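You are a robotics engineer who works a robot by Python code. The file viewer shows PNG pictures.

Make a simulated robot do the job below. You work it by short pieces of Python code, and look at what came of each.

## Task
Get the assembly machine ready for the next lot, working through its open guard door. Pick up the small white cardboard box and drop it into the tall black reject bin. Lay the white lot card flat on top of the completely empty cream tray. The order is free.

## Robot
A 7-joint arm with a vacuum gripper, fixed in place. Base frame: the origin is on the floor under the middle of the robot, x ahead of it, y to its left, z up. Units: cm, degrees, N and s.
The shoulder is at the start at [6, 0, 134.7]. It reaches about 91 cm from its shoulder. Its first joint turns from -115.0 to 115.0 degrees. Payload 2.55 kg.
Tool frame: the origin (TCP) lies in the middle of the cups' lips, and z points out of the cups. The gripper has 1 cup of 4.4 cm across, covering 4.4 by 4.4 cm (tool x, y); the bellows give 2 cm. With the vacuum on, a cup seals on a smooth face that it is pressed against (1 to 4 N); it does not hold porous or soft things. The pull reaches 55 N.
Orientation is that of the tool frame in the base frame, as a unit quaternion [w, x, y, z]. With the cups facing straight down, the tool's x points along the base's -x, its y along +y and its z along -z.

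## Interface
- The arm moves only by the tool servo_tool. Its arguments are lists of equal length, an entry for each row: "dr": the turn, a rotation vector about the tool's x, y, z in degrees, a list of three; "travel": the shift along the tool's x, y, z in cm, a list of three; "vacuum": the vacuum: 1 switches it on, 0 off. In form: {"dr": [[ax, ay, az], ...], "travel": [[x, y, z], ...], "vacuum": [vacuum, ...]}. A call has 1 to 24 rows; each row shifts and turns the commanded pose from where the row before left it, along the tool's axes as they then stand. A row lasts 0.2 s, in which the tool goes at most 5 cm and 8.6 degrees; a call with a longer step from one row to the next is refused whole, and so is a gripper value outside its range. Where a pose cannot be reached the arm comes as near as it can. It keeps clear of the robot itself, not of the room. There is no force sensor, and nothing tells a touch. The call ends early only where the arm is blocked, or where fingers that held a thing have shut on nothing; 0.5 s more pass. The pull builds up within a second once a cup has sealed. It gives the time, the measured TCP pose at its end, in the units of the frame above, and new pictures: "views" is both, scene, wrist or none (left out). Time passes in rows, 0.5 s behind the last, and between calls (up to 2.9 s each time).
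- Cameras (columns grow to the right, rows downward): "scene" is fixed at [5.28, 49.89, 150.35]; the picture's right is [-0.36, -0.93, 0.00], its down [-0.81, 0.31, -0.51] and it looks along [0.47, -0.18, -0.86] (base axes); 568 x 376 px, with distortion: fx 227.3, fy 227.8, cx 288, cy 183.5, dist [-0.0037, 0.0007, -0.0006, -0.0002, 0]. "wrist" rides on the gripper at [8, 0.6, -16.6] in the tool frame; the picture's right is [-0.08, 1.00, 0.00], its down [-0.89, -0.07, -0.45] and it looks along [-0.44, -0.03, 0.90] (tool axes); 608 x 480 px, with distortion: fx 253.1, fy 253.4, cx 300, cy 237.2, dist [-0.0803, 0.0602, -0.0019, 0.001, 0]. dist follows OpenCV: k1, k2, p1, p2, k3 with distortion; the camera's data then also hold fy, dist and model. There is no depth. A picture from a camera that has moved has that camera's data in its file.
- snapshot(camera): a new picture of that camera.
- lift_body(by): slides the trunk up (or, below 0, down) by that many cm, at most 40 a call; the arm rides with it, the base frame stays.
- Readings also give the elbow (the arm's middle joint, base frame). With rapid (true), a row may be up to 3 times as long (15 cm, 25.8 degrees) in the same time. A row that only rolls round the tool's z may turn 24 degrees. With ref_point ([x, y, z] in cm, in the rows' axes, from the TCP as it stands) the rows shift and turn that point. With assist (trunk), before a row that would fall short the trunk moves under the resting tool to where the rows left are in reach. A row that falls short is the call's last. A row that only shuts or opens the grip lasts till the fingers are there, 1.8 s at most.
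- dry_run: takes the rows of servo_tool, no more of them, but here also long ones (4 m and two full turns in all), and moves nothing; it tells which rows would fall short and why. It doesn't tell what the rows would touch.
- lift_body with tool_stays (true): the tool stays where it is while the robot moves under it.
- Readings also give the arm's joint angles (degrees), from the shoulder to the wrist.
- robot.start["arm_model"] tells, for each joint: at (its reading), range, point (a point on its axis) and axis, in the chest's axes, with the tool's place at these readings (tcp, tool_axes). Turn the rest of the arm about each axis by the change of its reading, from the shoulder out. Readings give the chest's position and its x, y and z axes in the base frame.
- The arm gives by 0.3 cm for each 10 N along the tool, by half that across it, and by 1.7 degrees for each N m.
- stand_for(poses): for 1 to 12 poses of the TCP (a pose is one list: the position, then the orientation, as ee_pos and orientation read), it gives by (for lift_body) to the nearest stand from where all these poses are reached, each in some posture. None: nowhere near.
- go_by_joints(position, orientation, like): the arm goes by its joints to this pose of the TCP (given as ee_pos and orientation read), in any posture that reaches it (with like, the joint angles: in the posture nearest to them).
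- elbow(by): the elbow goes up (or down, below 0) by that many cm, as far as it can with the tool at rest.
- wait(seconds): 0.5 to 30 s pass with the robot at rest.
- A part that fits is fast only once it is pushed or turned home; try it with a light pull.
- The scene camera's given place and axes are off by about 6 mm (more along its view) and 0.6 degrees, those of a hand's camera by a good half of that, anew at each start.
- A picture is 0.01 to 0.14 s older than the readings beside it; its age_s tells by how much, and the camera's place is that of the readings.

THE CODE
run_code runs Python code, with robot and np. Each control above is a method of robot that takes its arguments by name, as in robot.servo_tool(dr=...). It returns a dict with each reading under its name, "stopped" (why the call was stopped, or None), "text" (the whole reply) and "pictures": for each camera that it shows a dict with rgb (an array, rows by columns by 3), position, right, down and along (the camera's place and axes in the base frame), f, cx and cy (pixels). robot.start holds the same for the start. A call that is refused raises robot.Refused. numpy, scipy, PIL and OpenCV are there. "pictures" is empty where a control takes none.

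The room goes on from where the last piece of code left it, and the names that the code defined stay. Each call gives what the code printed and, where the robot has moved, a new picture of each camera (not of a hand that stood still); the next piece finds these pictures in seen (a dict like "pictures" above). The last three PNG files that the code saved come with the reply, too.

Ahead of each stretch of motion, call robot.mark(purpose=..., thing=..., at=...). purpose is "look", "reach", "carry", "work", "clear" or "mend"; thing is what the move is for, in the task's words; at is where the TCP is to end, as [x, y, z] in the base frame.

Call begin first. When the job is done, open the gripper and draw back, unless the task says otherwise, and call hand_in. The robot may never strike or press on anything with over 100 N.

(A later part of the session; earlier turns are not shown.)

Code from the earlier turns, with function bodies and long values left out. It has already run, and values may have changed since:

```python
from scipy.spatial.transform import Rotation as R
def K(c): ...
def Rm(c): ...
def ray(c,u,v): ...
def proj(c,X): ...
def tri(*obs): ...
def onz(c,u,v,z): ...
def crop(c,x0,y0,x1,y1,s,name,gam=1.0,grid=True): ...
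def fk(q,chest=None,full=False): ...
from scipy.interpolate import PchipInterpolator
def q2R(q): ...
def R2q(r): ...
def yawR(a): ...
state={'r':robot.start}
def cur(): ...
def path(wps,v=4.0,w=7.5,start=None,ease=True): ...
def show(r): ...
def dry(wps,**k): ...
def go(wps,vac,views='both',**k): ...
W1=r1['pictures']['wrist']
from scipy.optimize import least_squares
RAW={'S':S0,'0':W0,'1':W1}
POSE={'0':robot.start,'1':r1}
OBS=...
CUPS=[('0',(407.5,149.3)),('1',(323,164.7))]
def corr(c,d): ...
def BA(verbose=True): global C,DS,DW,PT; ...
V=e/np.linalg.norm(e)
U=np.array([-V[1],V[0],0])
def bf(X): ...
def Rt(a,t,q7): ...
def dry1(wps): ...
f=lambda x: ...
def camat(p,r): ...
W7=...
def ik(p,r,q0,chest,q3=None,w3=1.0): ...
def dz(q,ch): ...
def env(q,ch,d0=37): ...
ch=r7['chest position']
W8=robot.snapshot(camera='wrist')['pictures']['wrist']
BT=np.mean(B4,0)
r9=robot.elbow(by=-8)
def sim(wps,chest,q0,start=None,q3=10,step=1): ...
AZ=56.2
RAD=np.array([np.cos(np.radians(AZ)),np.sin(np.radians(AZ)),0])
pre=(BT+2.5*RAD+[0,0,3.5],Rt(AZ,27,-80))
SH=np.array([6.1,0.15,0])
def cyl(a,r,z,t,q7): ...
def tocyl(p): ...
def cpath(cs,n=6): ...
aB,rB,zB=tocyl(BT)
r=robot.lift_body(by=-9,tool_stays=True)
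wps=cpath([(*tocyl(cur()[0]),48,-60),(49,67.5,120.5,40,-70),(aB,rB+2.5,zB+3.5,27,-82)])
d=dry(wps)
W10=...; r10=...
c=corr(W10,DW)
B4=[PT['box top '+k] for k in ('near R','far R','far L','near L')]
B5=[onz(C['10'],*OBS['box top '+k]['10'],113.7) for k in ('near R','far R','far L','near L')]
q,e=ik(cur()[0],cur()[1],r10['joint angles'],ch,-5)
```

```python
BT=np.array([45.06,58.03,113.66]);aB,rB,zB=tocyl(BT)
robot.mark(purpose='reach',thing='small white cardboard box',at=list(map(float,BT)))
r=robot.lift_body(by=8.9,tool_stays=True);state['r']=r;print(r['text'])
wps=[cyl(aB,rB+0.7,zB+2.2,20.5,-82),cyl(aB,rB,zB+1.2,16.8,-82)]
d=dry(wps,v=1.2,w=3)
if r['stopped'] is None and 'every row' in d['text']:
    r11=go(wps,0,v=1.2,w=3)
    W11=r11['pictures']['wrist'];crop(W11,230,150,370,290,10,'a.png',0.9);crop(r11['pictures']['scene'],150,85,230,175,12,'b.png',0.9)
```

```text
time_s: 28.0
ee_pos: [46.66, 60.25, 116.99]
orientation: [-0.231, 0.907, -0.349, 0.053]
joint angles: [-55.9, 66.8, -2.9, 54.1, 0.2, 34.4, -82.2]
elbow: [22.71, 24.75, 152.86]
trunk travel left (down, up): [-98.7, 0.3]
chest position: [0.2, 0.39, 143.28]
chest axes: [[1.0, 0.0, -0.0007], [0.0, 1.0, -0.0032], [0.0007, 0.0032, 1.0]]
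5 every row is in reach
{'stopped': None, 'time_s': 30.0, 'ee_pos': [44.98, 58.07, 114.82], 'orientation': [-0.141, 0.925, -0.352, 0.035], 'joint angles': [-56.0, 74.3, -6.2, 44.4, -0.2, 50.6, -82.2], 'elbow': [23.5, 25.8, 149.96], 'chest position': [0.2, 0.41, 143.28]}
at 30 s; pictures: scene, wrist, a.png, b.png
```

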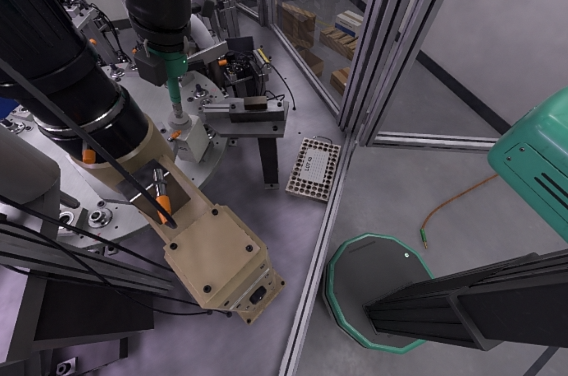

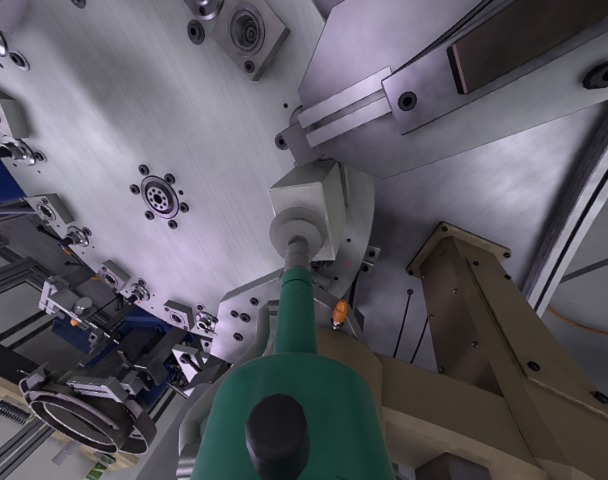

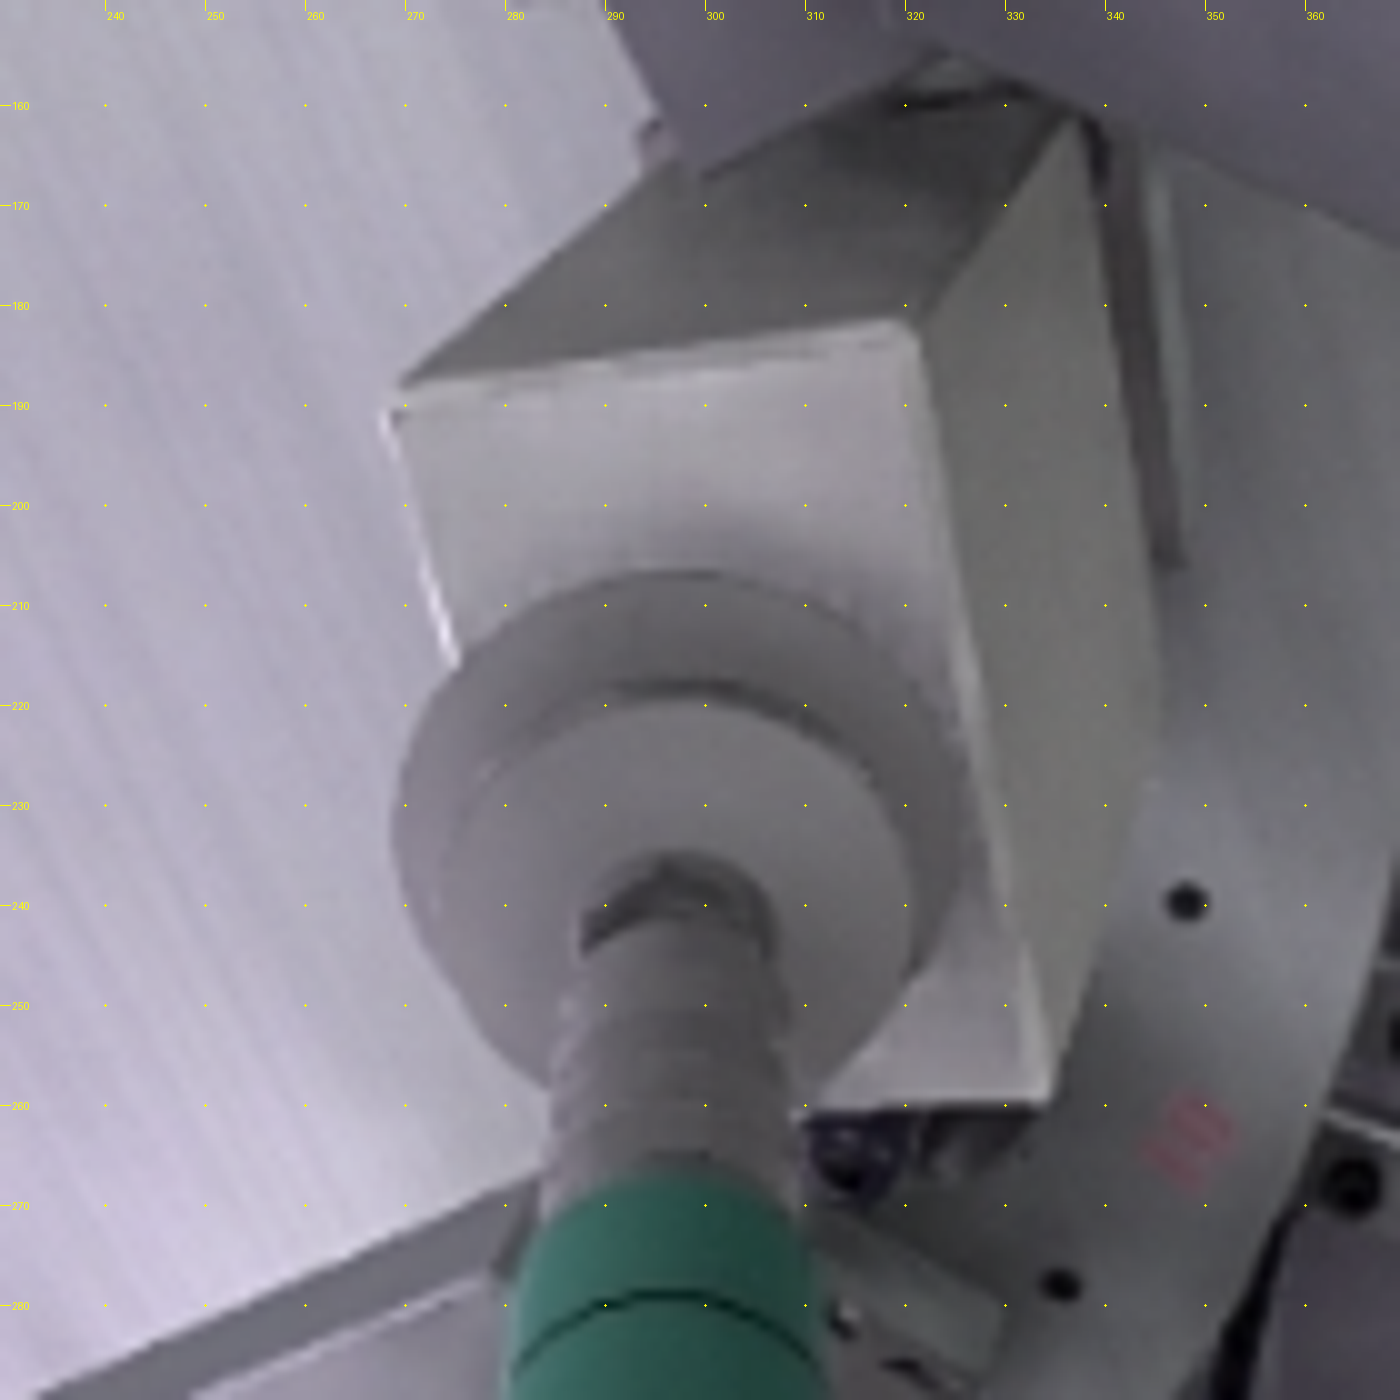

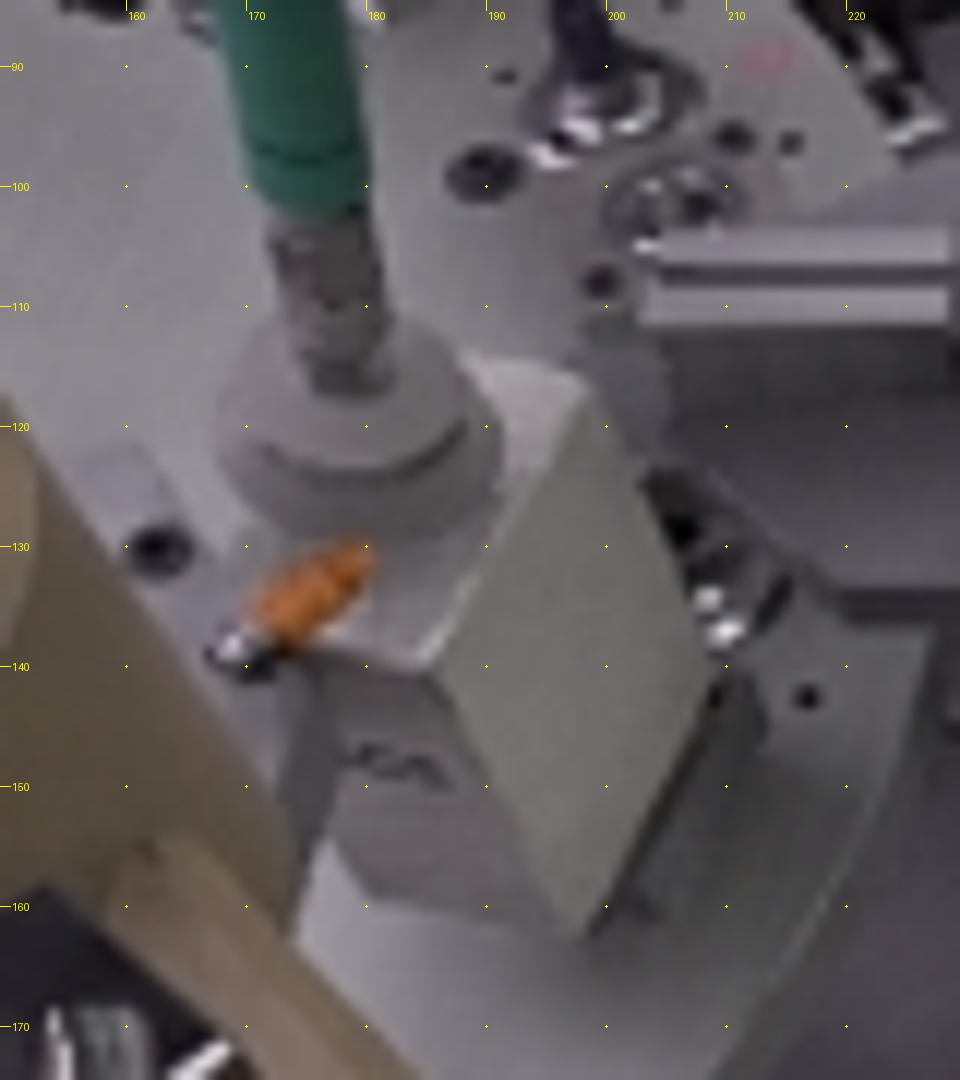

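```python
c=corr(W11,DW)
E=[onz(c,*uv,113.66) for uv in [(334.6,260),(320.8,181),(267,188.5)]];print(E)
ctr=(E[0]+E[2])/2;print(ctr,tocyl(ctr),tocyl(cur()[0]))
p,r=cur();ring=np.array([p+r.apply([2.2*np.cos(t),2.2*np.sin(t),0]) for t in np.linspace(0,6.283,200)]);uv=proj(c,ring);print(uv.min(0),uv.max(0))
aB,rB,_=tocyl(ctr)
wps=[cyl(aB,rB,zB+0.6,15.8,-82),cyl(aB,rB,zB-0.2,15.3,-82)]
d=dry(wps,v=0.4,w=2)
if 'every row' in d['text'] and np.linalg.norm(ctr-BT)<0.4:
    robot.mark(purpose='reach',thing='small white cardboard box',at=list(map(float,wps[-1][0])))
    r12=go(wps,1,v=0.4,w=2);print(r12['text'])
    W12=r12['pictures']['wrist'];crop(W12,230,150,370,290,10,'a.png',0.9);crop(r12['pictures']['scene'],150,85,230,175,12,'b.png',0.9)
```

```text
[array([ 41.05,  58.12, 113.66]), array([ 46.77,  54.19, 113.66]), array([ 49.26,  57.89, 113.66])]
[ 45.155  58.005 113.66 ] (np.float64(55.9786940497197), np.float64(69.80325243138746), np.float64(113.66)) (np.float64(56.12769460410523), np.float64(69.75944953911262), np.float64(114.82))
[270.98065668 207.59605964] [326.77023931 257.87507131]
5 every row is in reach
{'stopped': None, 'time_s': 31.7, 'ee_pos': [44.86, 57.47, 113.73], 'orientation': [-0.127, 0.925, -0.358, 0.027], 'joint angles': [-55.6, 82.4, -8.8, 34.6, 0.5, 57.0, -82.3], 'elbow': [24.01, 26.05, 146.36], 'chest position': [-0.54, -0.25, 143.24]}
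time_s: 31.7
ee_pos: [44.86, 57.47, 113.73]
orientation: [-0.127, 0.925, -0.358, 0.027]
joint angles: [-55.6, 82.4, -8.8, 34.6, 0.5, 57.0, -82.3]
elbow: [24.01, 26.05, 146.36]
joints allow a turn about the tool's z of: [250.0, -90.0]
trunk travel left (down, up): [-98.7, 0.3]
chest position: [-0.54, -0.25, 143.24]
chest axes: [[1.0, 0.0, 0.0031], [0.0, 1.0, 0.0017], [-0.0031, -0.0017, 1.0]]
at 32 s; pictures: scene, wrist, a.png, b.png
```

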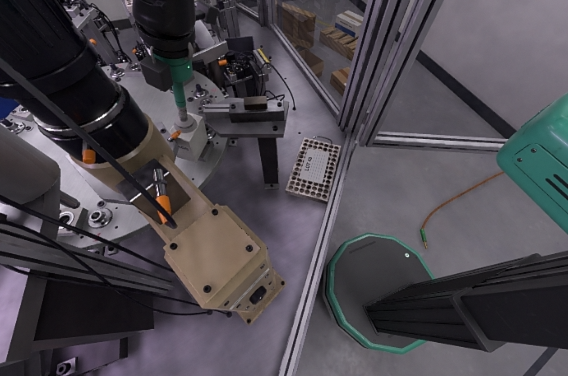

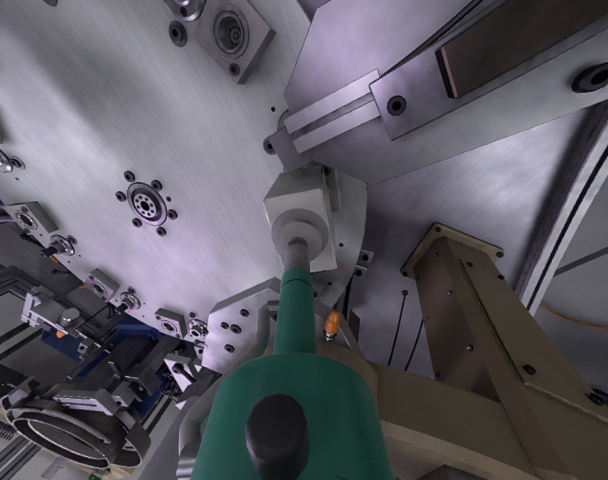

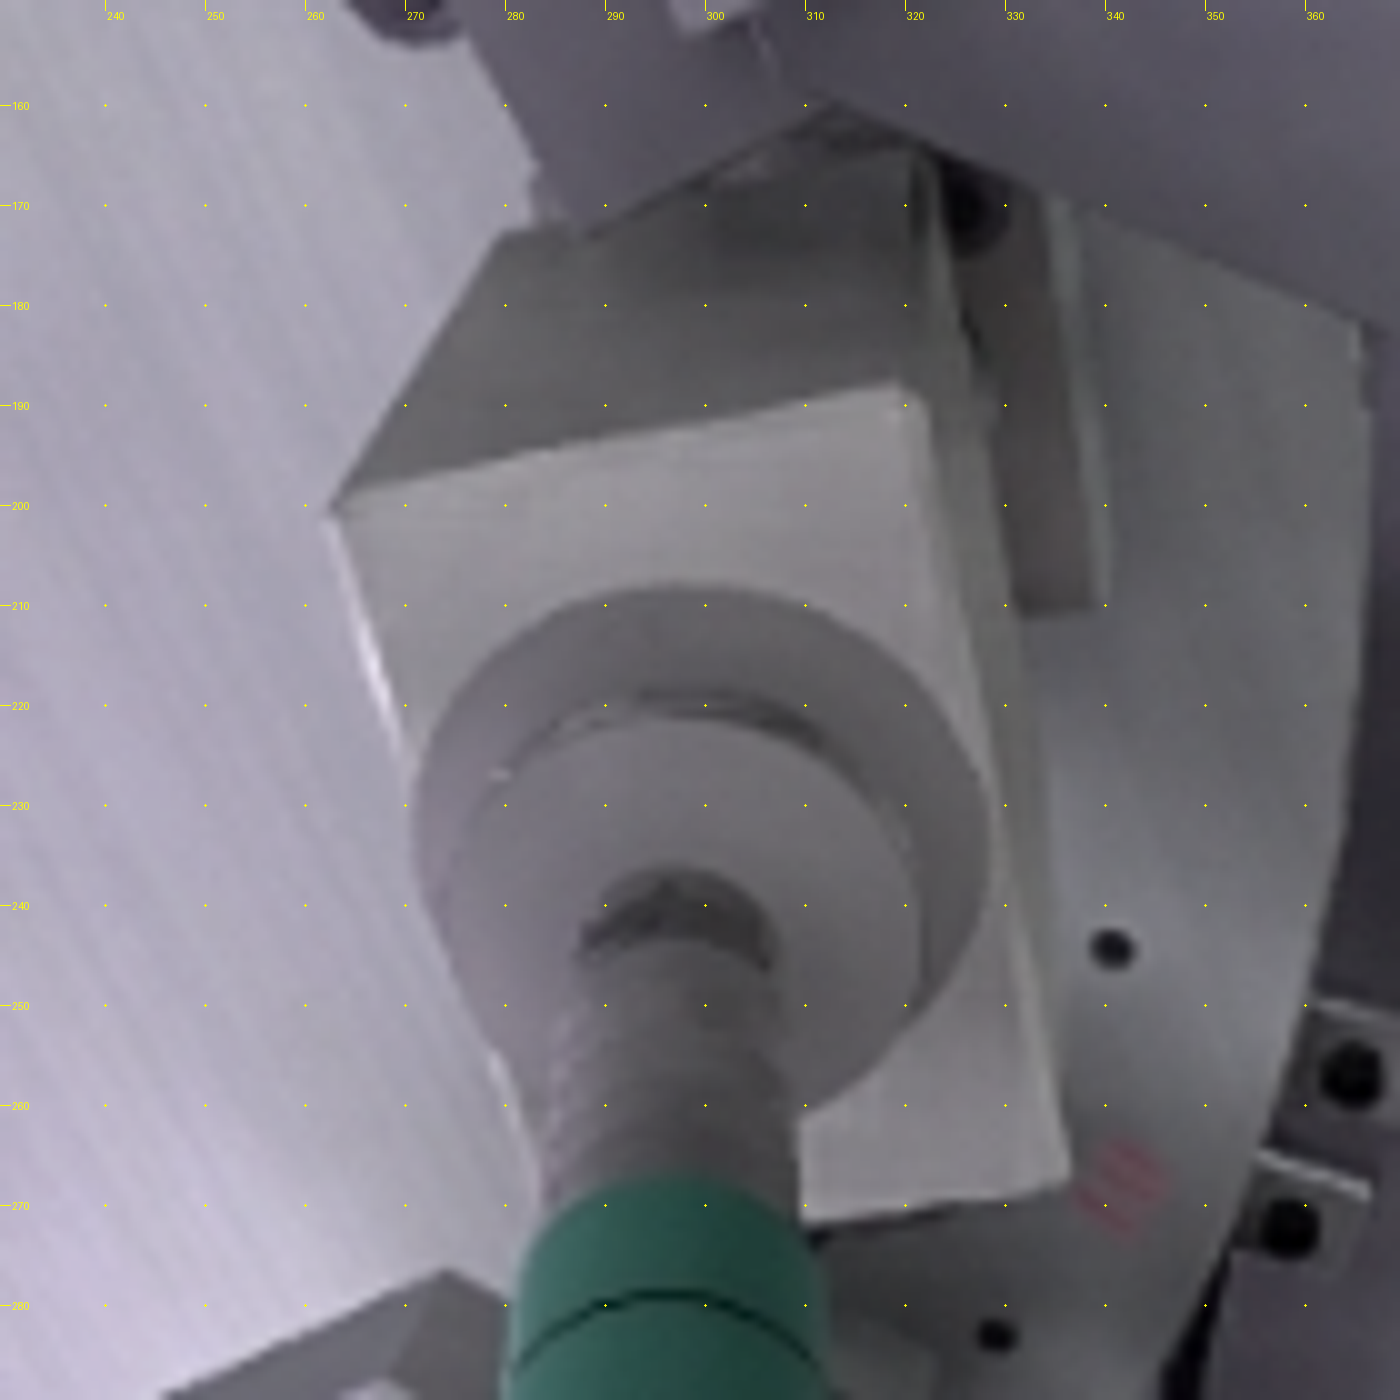

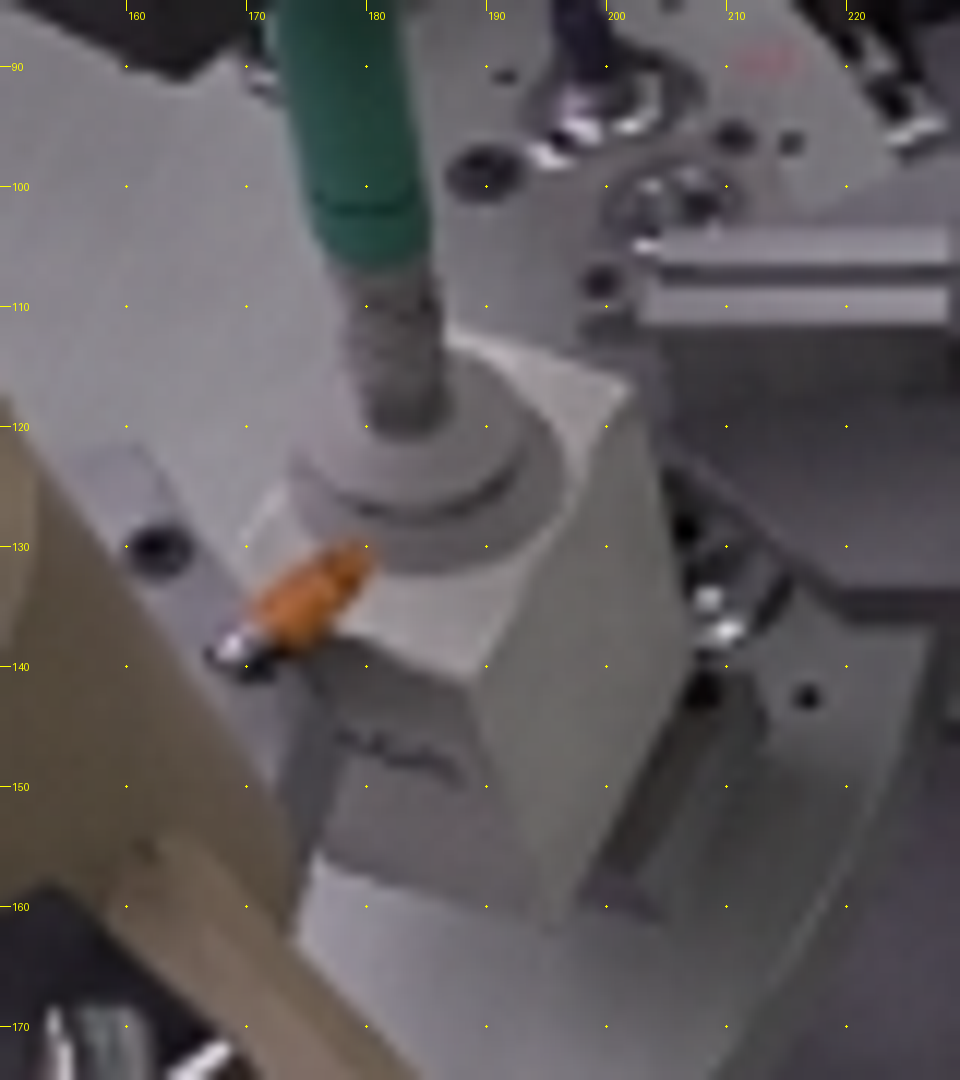

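```python
for z in (104.5,101,98,95):
    print(z,'W8',[onz(C['8'],*uv,z) for uv in [(197,20),(210,76)]],'W1',[onz(C['1'],*uv,z) for uv in [(138.5,401),(158,410)]])
print('left rim',[onz(C['8'],*uv,104.5) for uv in [(162,52),(205,79),(144,2)]],[onz(C['1'],*uv,104.5) for uv in [(139.5,438),(156,425),(97.5,421),(115,406)]])
print('press plate',[ (bf(t[0]),t[1]) for t in [tri((C['8'],356.5,317),(C['10'],317.5,262)),tri((C['8'],342.8,324.5),(C['10'],260,282))]])
crop(W8,130,90,280,240,9,'a.png',0.9);crop(W7,0,0,130,240,7,'b.png',0.45);crop(W1,90,370,190,450,14,'c.png',0.4)
```

```text
104.5 W8 [array([ 79.57,  34.12, 104.5 ]), array([ 80.81,  41.13, 104.5 ])] W1 [array([ 79.59,  34.95, 104.5 ]), array([ 80.44,  39.44, 104.5 ])]
101 W8 [array([ 84.84,  35.66, 101.  ]), array([ 86.26,  43.66, 101.  ])] W1 [array([ 86.86,  35.31, 101.  ]), array([ 87.8 ,  40.32, 101.  ])]
98 W8 [array([89.36, 36.97, 98.  ]), array([90.93, 45.82, 98.  ])] W1 [array([93.09, 35.62, 98.  ]), array([94.12, 41.07, 98.  ])]
95 W8 [array([93.88, 38.29, 95.  ]), array([95.6 , 47.98, 95.  ])] W1 [array([99.32, 35.93, 95.  ]), array([100.43,  41.82,  95.  ])]
left rim [array([ 93.03,  40.08, 104.5 ]), array([ 82.54,  41.96, 104.5 ]), array([ 91.51,  33.94, 104.5 ])] [array([ 93.12,  40.02, 104.5 ]), array([ 86.15,  41.19, 104.5 ]), array([ 90.86,  30.24, 104.5 ]), array([ 83.83,  31.55, 104.5 ])]
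press plate [(array([  3.95,  -2.5 , 117.07]), [0.03, 0.03]), (array([ 11.07,  -5.06, 117.24]), [0.04, 0.04])]
at 32 s; pictures: a.png, b.png, c.png
```

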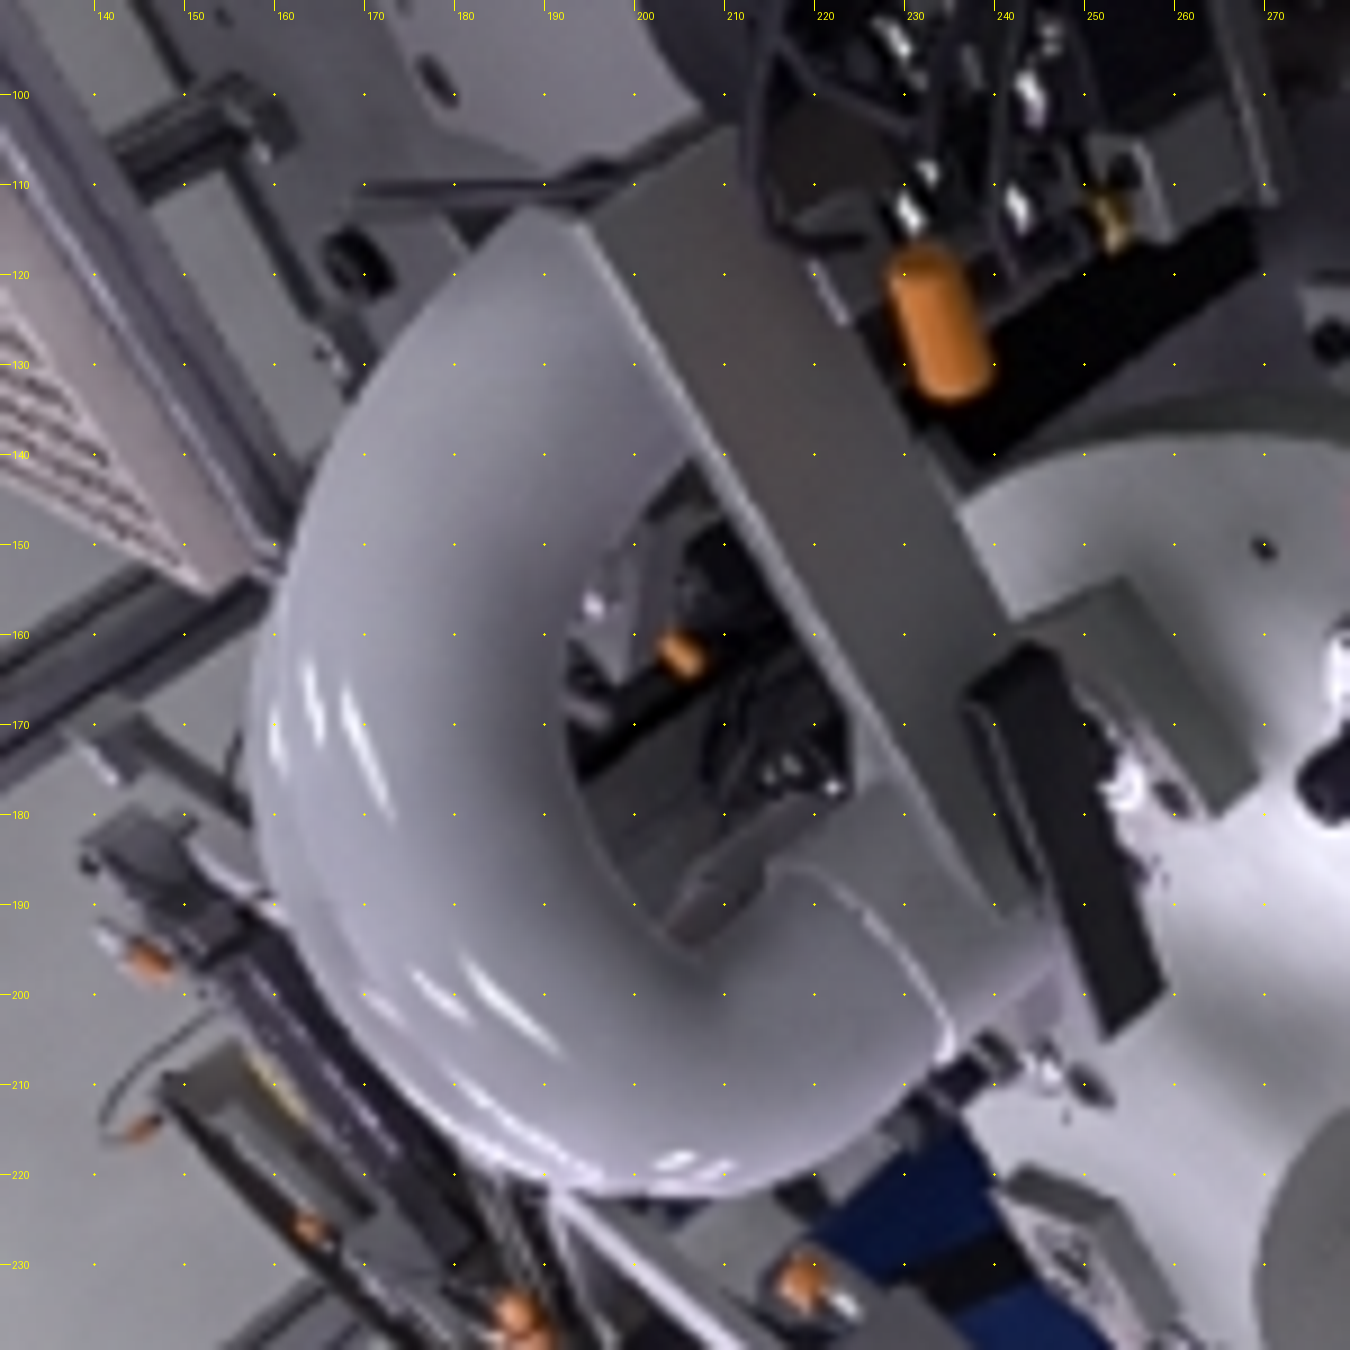

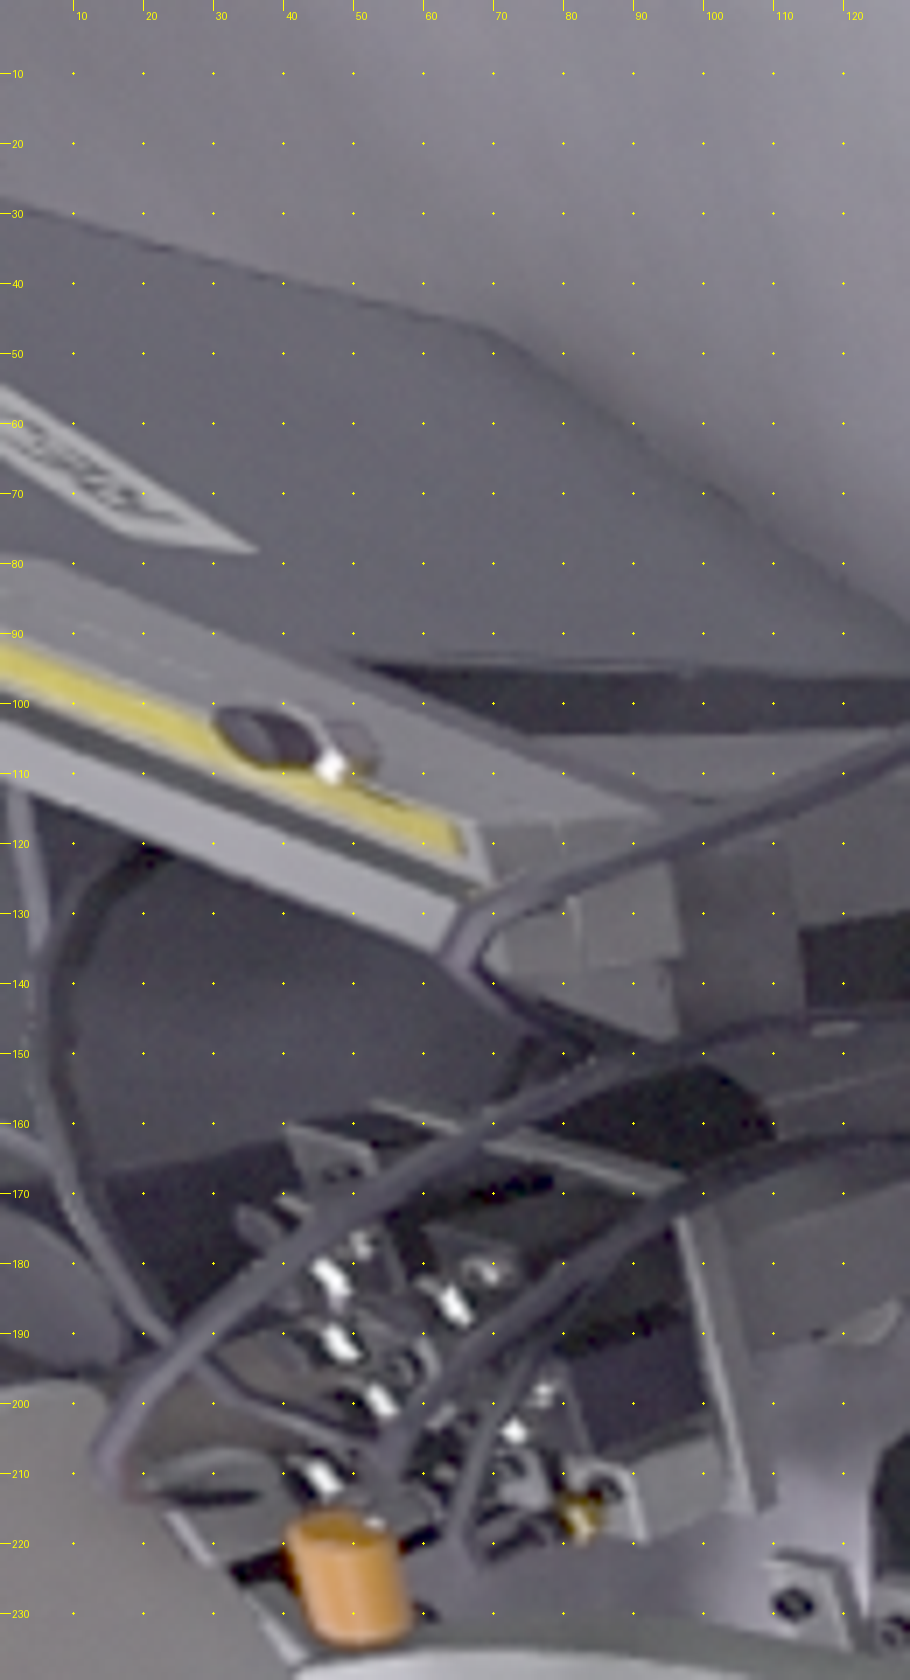

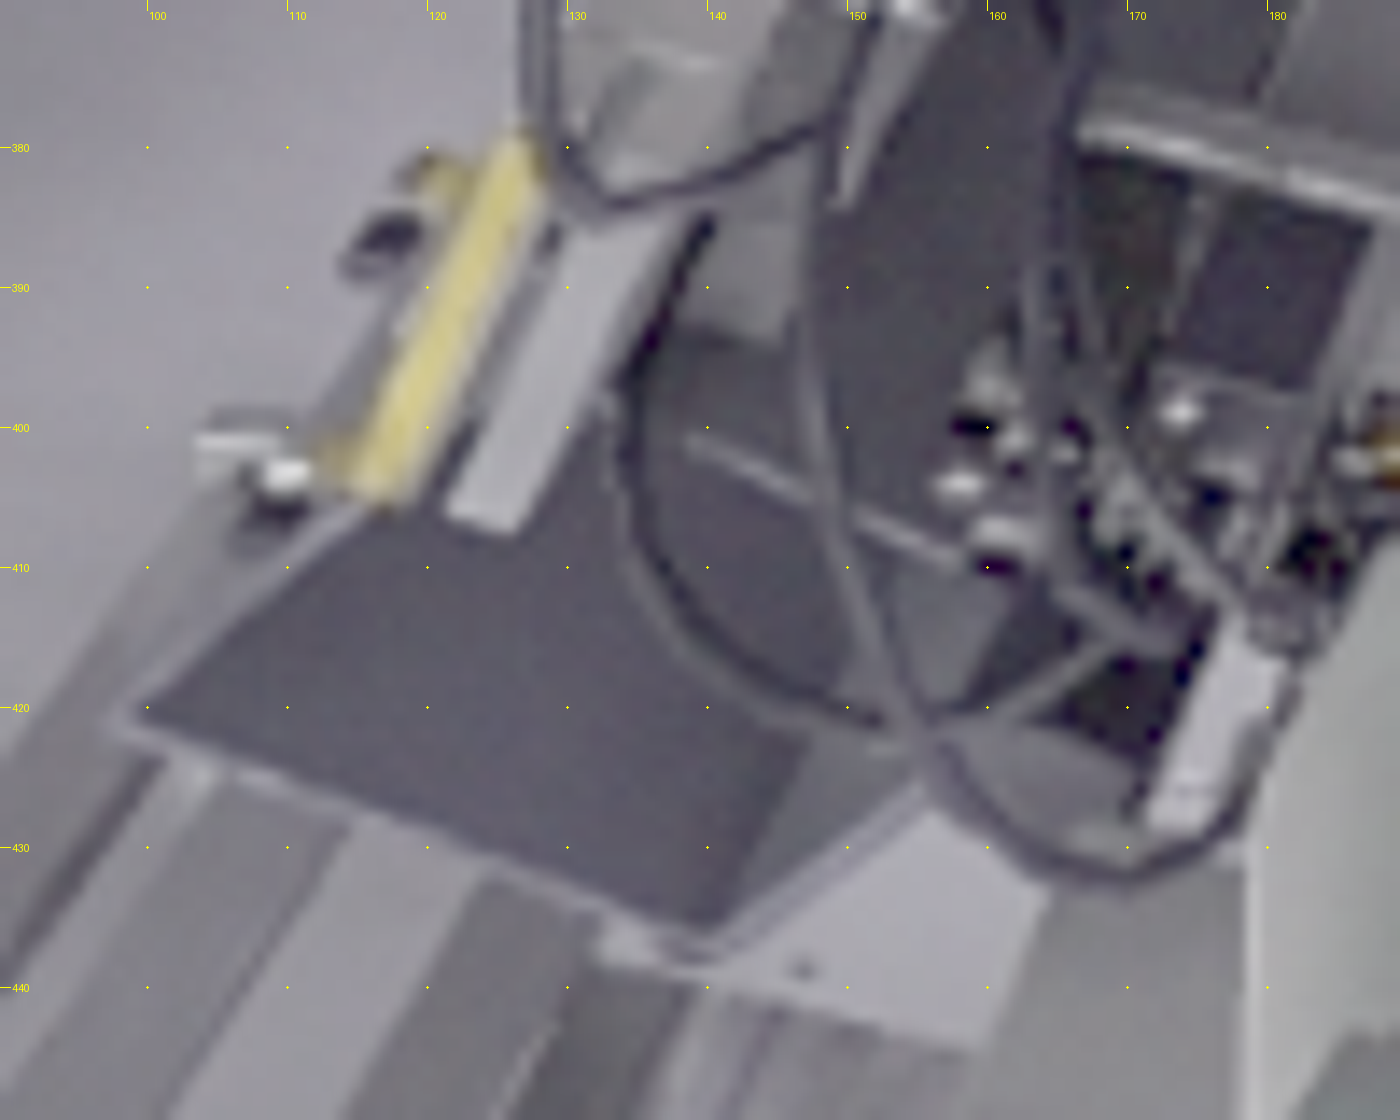

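```python
crop(W10,310,60,470,190,10,'a.png',0.9);crop(W10,240,235,420,340,9,'b.png',0.9)
W12b=seen['wrist'] if 'wrist' in seen else W12
crop(W12,240,100,400,340,7,'c.png',0.9)
```

```text
at 32 s; pictures: a.png, b.png, c.png
```

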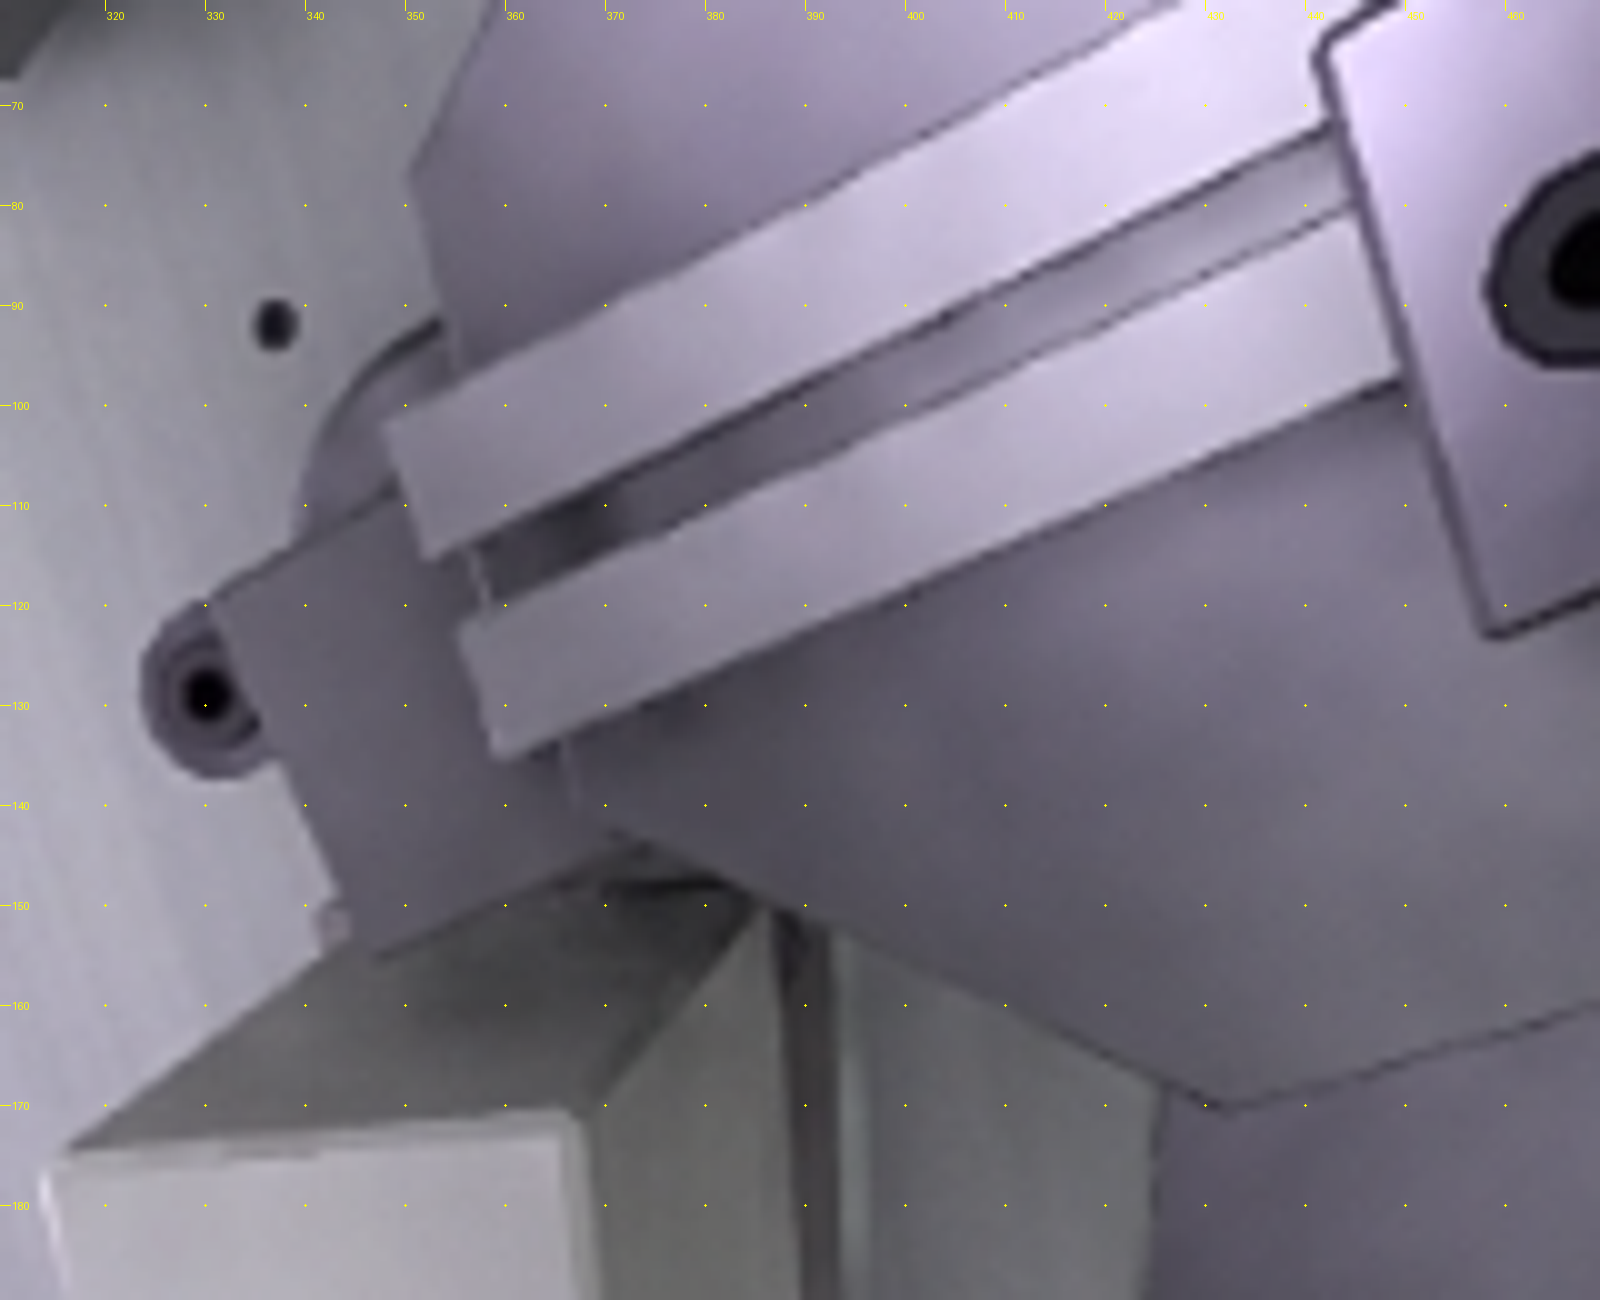

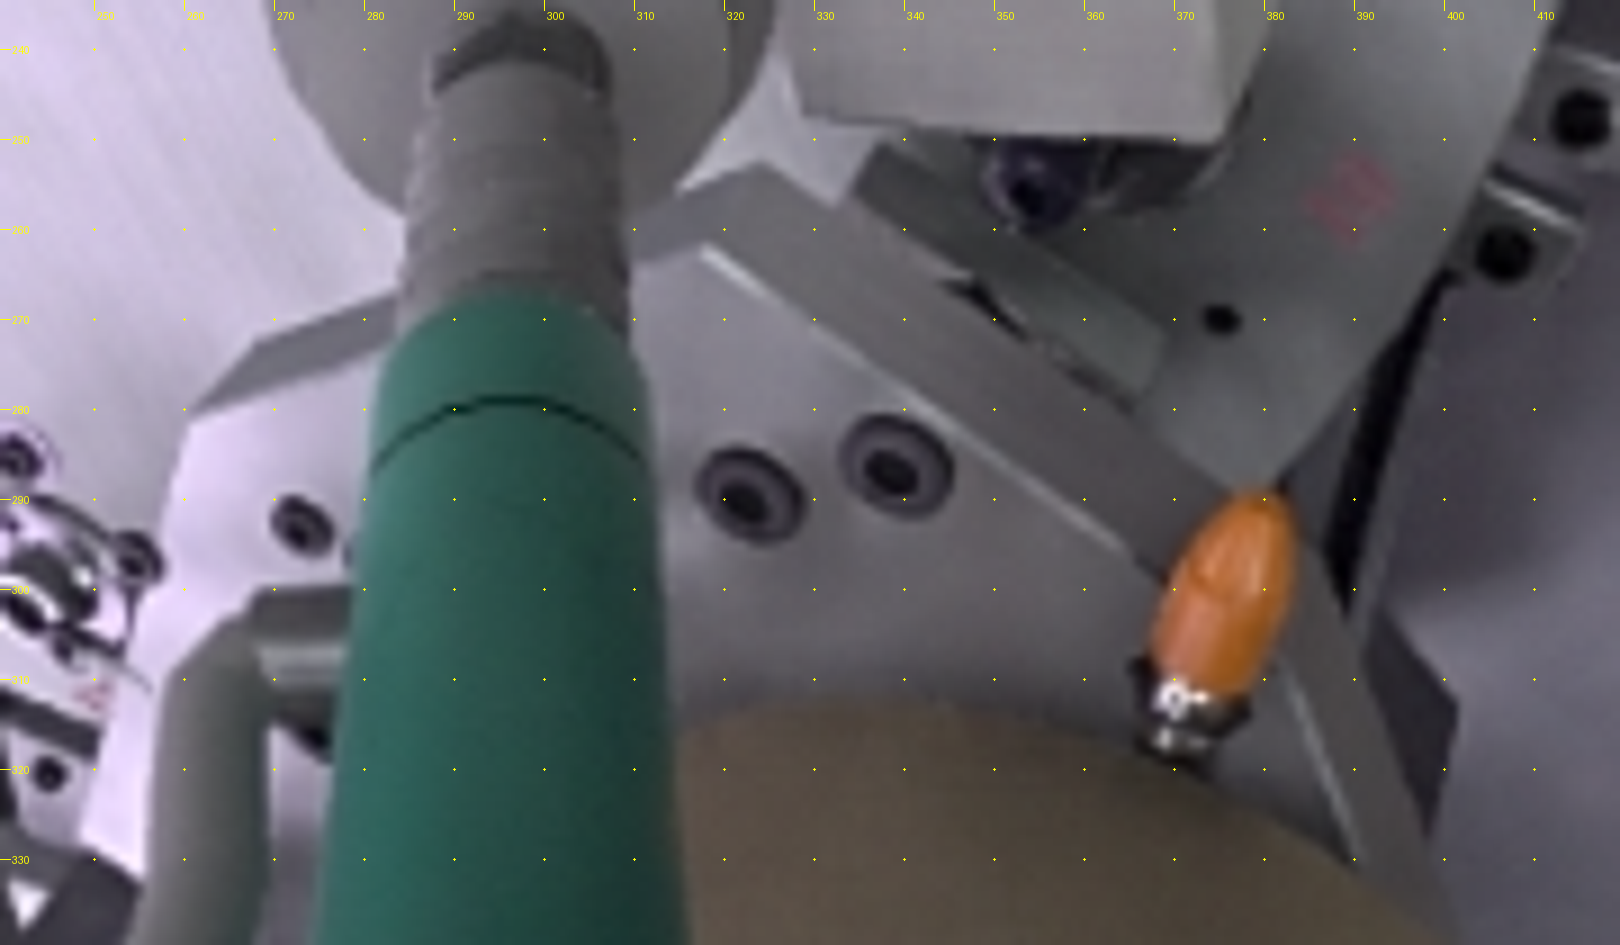

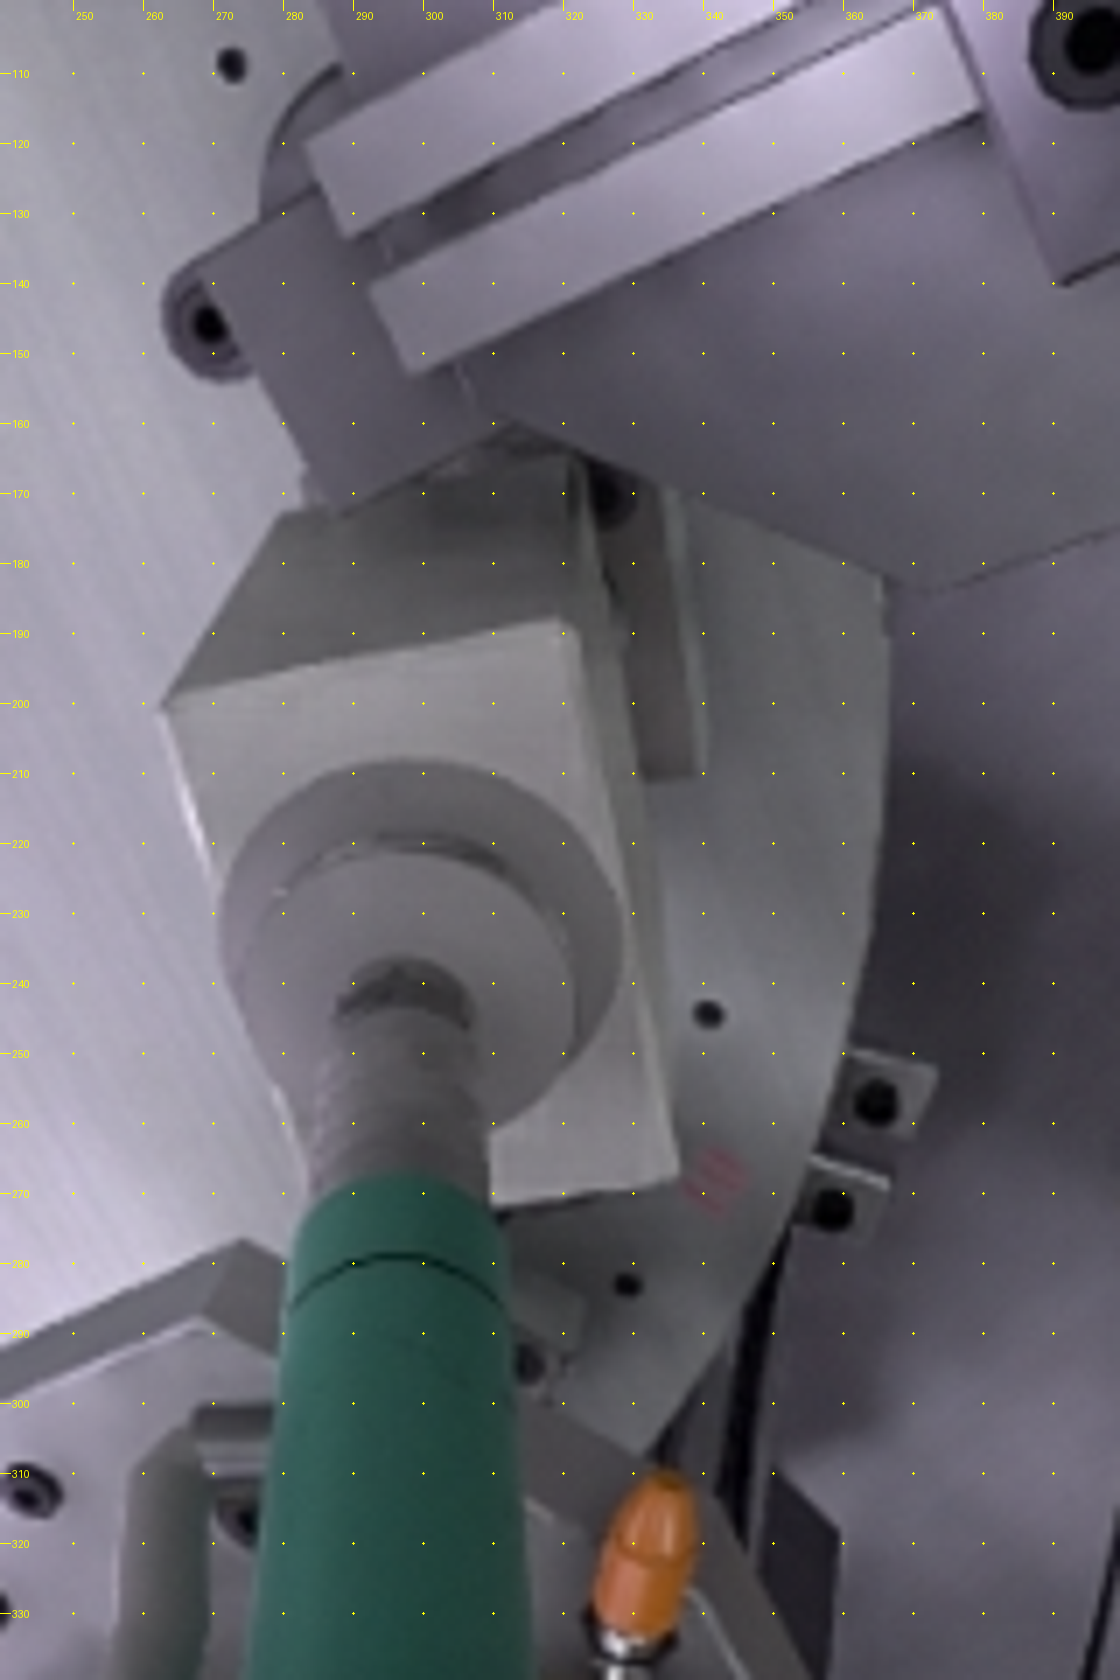

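```python
c12=corr(W12,DW);c11=corr(W11,DW)
def tb(*o): t=tri(*o);return bf(t[0]),t[1]
print('A top',tb((C['8'],356.5,317),(C['10'],317.5,262),(c12,268,287.5),(C['S'],161.3,121.3)))
print('A bot',tb((C['8'],362,310),(C['10'],324.3,252.5),(c12,274,276.5)))
print('edge1',[bf(onz(C['10'],*uv,117.1)) for uv in [(364,295.5),(379,305),(390,330)]])
print('orange',tb((C['10'],380,290),(c12,335,310),(C['S'],180,130.5),(C['8'],385.5,331.5)),tb((C['10'],372,312),(c12,330,334),(C['S'],171,137),(C['8'],391,343)))
print('nose1',tb((C['10'],346.5,156),(c12,287,173.5),(c11,299,168),(C['8'],355,249)),tb((C['10'],346.5,156),(c12,287,173.5),(c11,299,168)))
print('nose2',tb((C['10'],330,119.5),(c12,267,138)))
for z in (109.4,110.4): print(z,[bf(onz(C['10'],*uv,z)) for uv in [(432,170.5),(367,141),(346.5,156),(330,119.5),(350.5,77)]])
print('slide',[bf(onz(C['10'],*uv,112.35)) for uv in [(359,135.5),(347.5,102)]])
L_,W_,H_=6.93,4.44,7.8
# box frame: x right, y outward, z up, origin top centre
bp=np.array([[L_/2,-W_/2,0],[L_/2,W_/2,0],[-L_/2,-W_/2,0],[L_/2,W_/2,-H_],[L_/2,-W_/2,-H_]])
uv12=np.array([(321,188),(262,199.5),(337,268),(279.5,172.7),(322.5,164)])
bs=np.array([[L_/2,-W_/2,0],[-L_/2,-W_/2,0],[-L_/2,-W_/2,-H_]]);uvs=np.array([(202.5,116.3),(188.8,141.3),(196,162.5)])
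Rb0=R.from_matrix(np.array([V,U,[0,0,1]]).T)
def f(x):
    rb=Rb0*R.from_rotvec(x[3:],degrees=True)
    return np.r_[(proj(c12,x[:3]+rb.apply(bp))-uv12).ravel(),(proj(C['S'],x[:3]+rb.apply(bs))-uvs).ravel()]
s=least_squares(f,np.r_[BT,0,0,0]);print(s.x.round(2),s.fun.round(1))
rb=Rb0*R.from_rotvec(s.x[3:],degrees=True);p,r=cur()
BOXp=r.inv().apply(s.x[:3]-p);BOXr=r.inv()*rb;print(BOXp,BOXr.as_matrix().round(2))
CORN=np.array([[a*L_/2,b*W_/2,-c*H_] for c in (0,1) for a in (-1,1) for b in (-1,1)])
def boxpts(p,r,P_=CORN): return p+r.apply(BOXp+BOXr.apply(P_))
print(np.array([bf(x) for x in boxpts(p,r)]))
```

```text
A top (array([  3.84,  -2.4 , 117.07]), [0.09, 0.1, 0.19, 0.03])
A bot (array([  3.82,  -2.44, 115.67]), [0.16, 0.09, 0.17])
edge1 [array([  0.57,  -5.52, 117.1 ]), array([ -0.52,  -6.37, 117.1 ]), array([ -1.09,  -9.04, 117.1 ])]
orange (array([ -0.97,  -4.39, 117.52]), [0.06, 0.17, 0.08, 0.06]) (array([ -0.23,  -6.41, 117.87]), [0.09, 0.13, 0.05, 0.12])
nose1 (array([  2.42,   4.26, 110.03]), [0.12, 0.12, 0.08, 0.21]) (array([  4.68,   3.05, 103.91]), [0.01, 0.01, 0.02])
nose2 (array([  5.94,   7.19, 103.34]), [0.04, 0.04])
109.4 [array([ -4.25,   1.65, 109.4 ]), array([  0.61,   4.97, 109.4 ]), array([  2.68,   4.02, 109.4 ]), array([  3.52,   7.41, 109.4 ]), array([  1.1 ,  10.05, 109.4 ])]
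110.4 [array([ -4.31,   1.95, 110.4 ]), array([  0.35,   5.1 , 110.4 ]), array([  2.31,   4.21, 110.4 ]), array([  3.12,   7.44, 110.4 ]), array([  0.8 ,   9.97, 110.4 ])]
slide [array([  0.34,   5.89, 112.35]), array([  0.75,   8.33, 112.35])]
[ 44.53  57.2  113.87   9.49  -0.51  -3.42] [ 0.1  0.1 -0.5 -0.1 -0.5  0.4 -0.4  0.2  0.2 -0.1  1.2  0.7  0.8  0.2
  0.8  0.2]
[-0.0764445   0.37202246 -0.24359571] [[ 0.99 -0.14 -0.02]
 [-0.14 -0.99 -0.09]
 [-0.01  0.09 -1.  ]]
[[-8.0000e-01 -3.4700e+00  1.1349e+02]
 [ 3.5700e+00 -3.2100e+00  1.1423e+02]
 [-1.2200e+00  3.4400e+00  1.1352e+02]
 [ 3.1600e+00  3.7000e+00  1.1425e+02]
 [ 4.8000e-01 -3.3700e+00  1.0580e+02]
 [ 4.8600e+00 -3.1100e+00  1.0653e+02]
 [ 7.0000e-02  3.5500e+00  1.0583e+02]
 [ 4.4400e+00  3.8100e+00  1.0656e+02]]
at 32 s; pictures: none, as the robot has not moved
```

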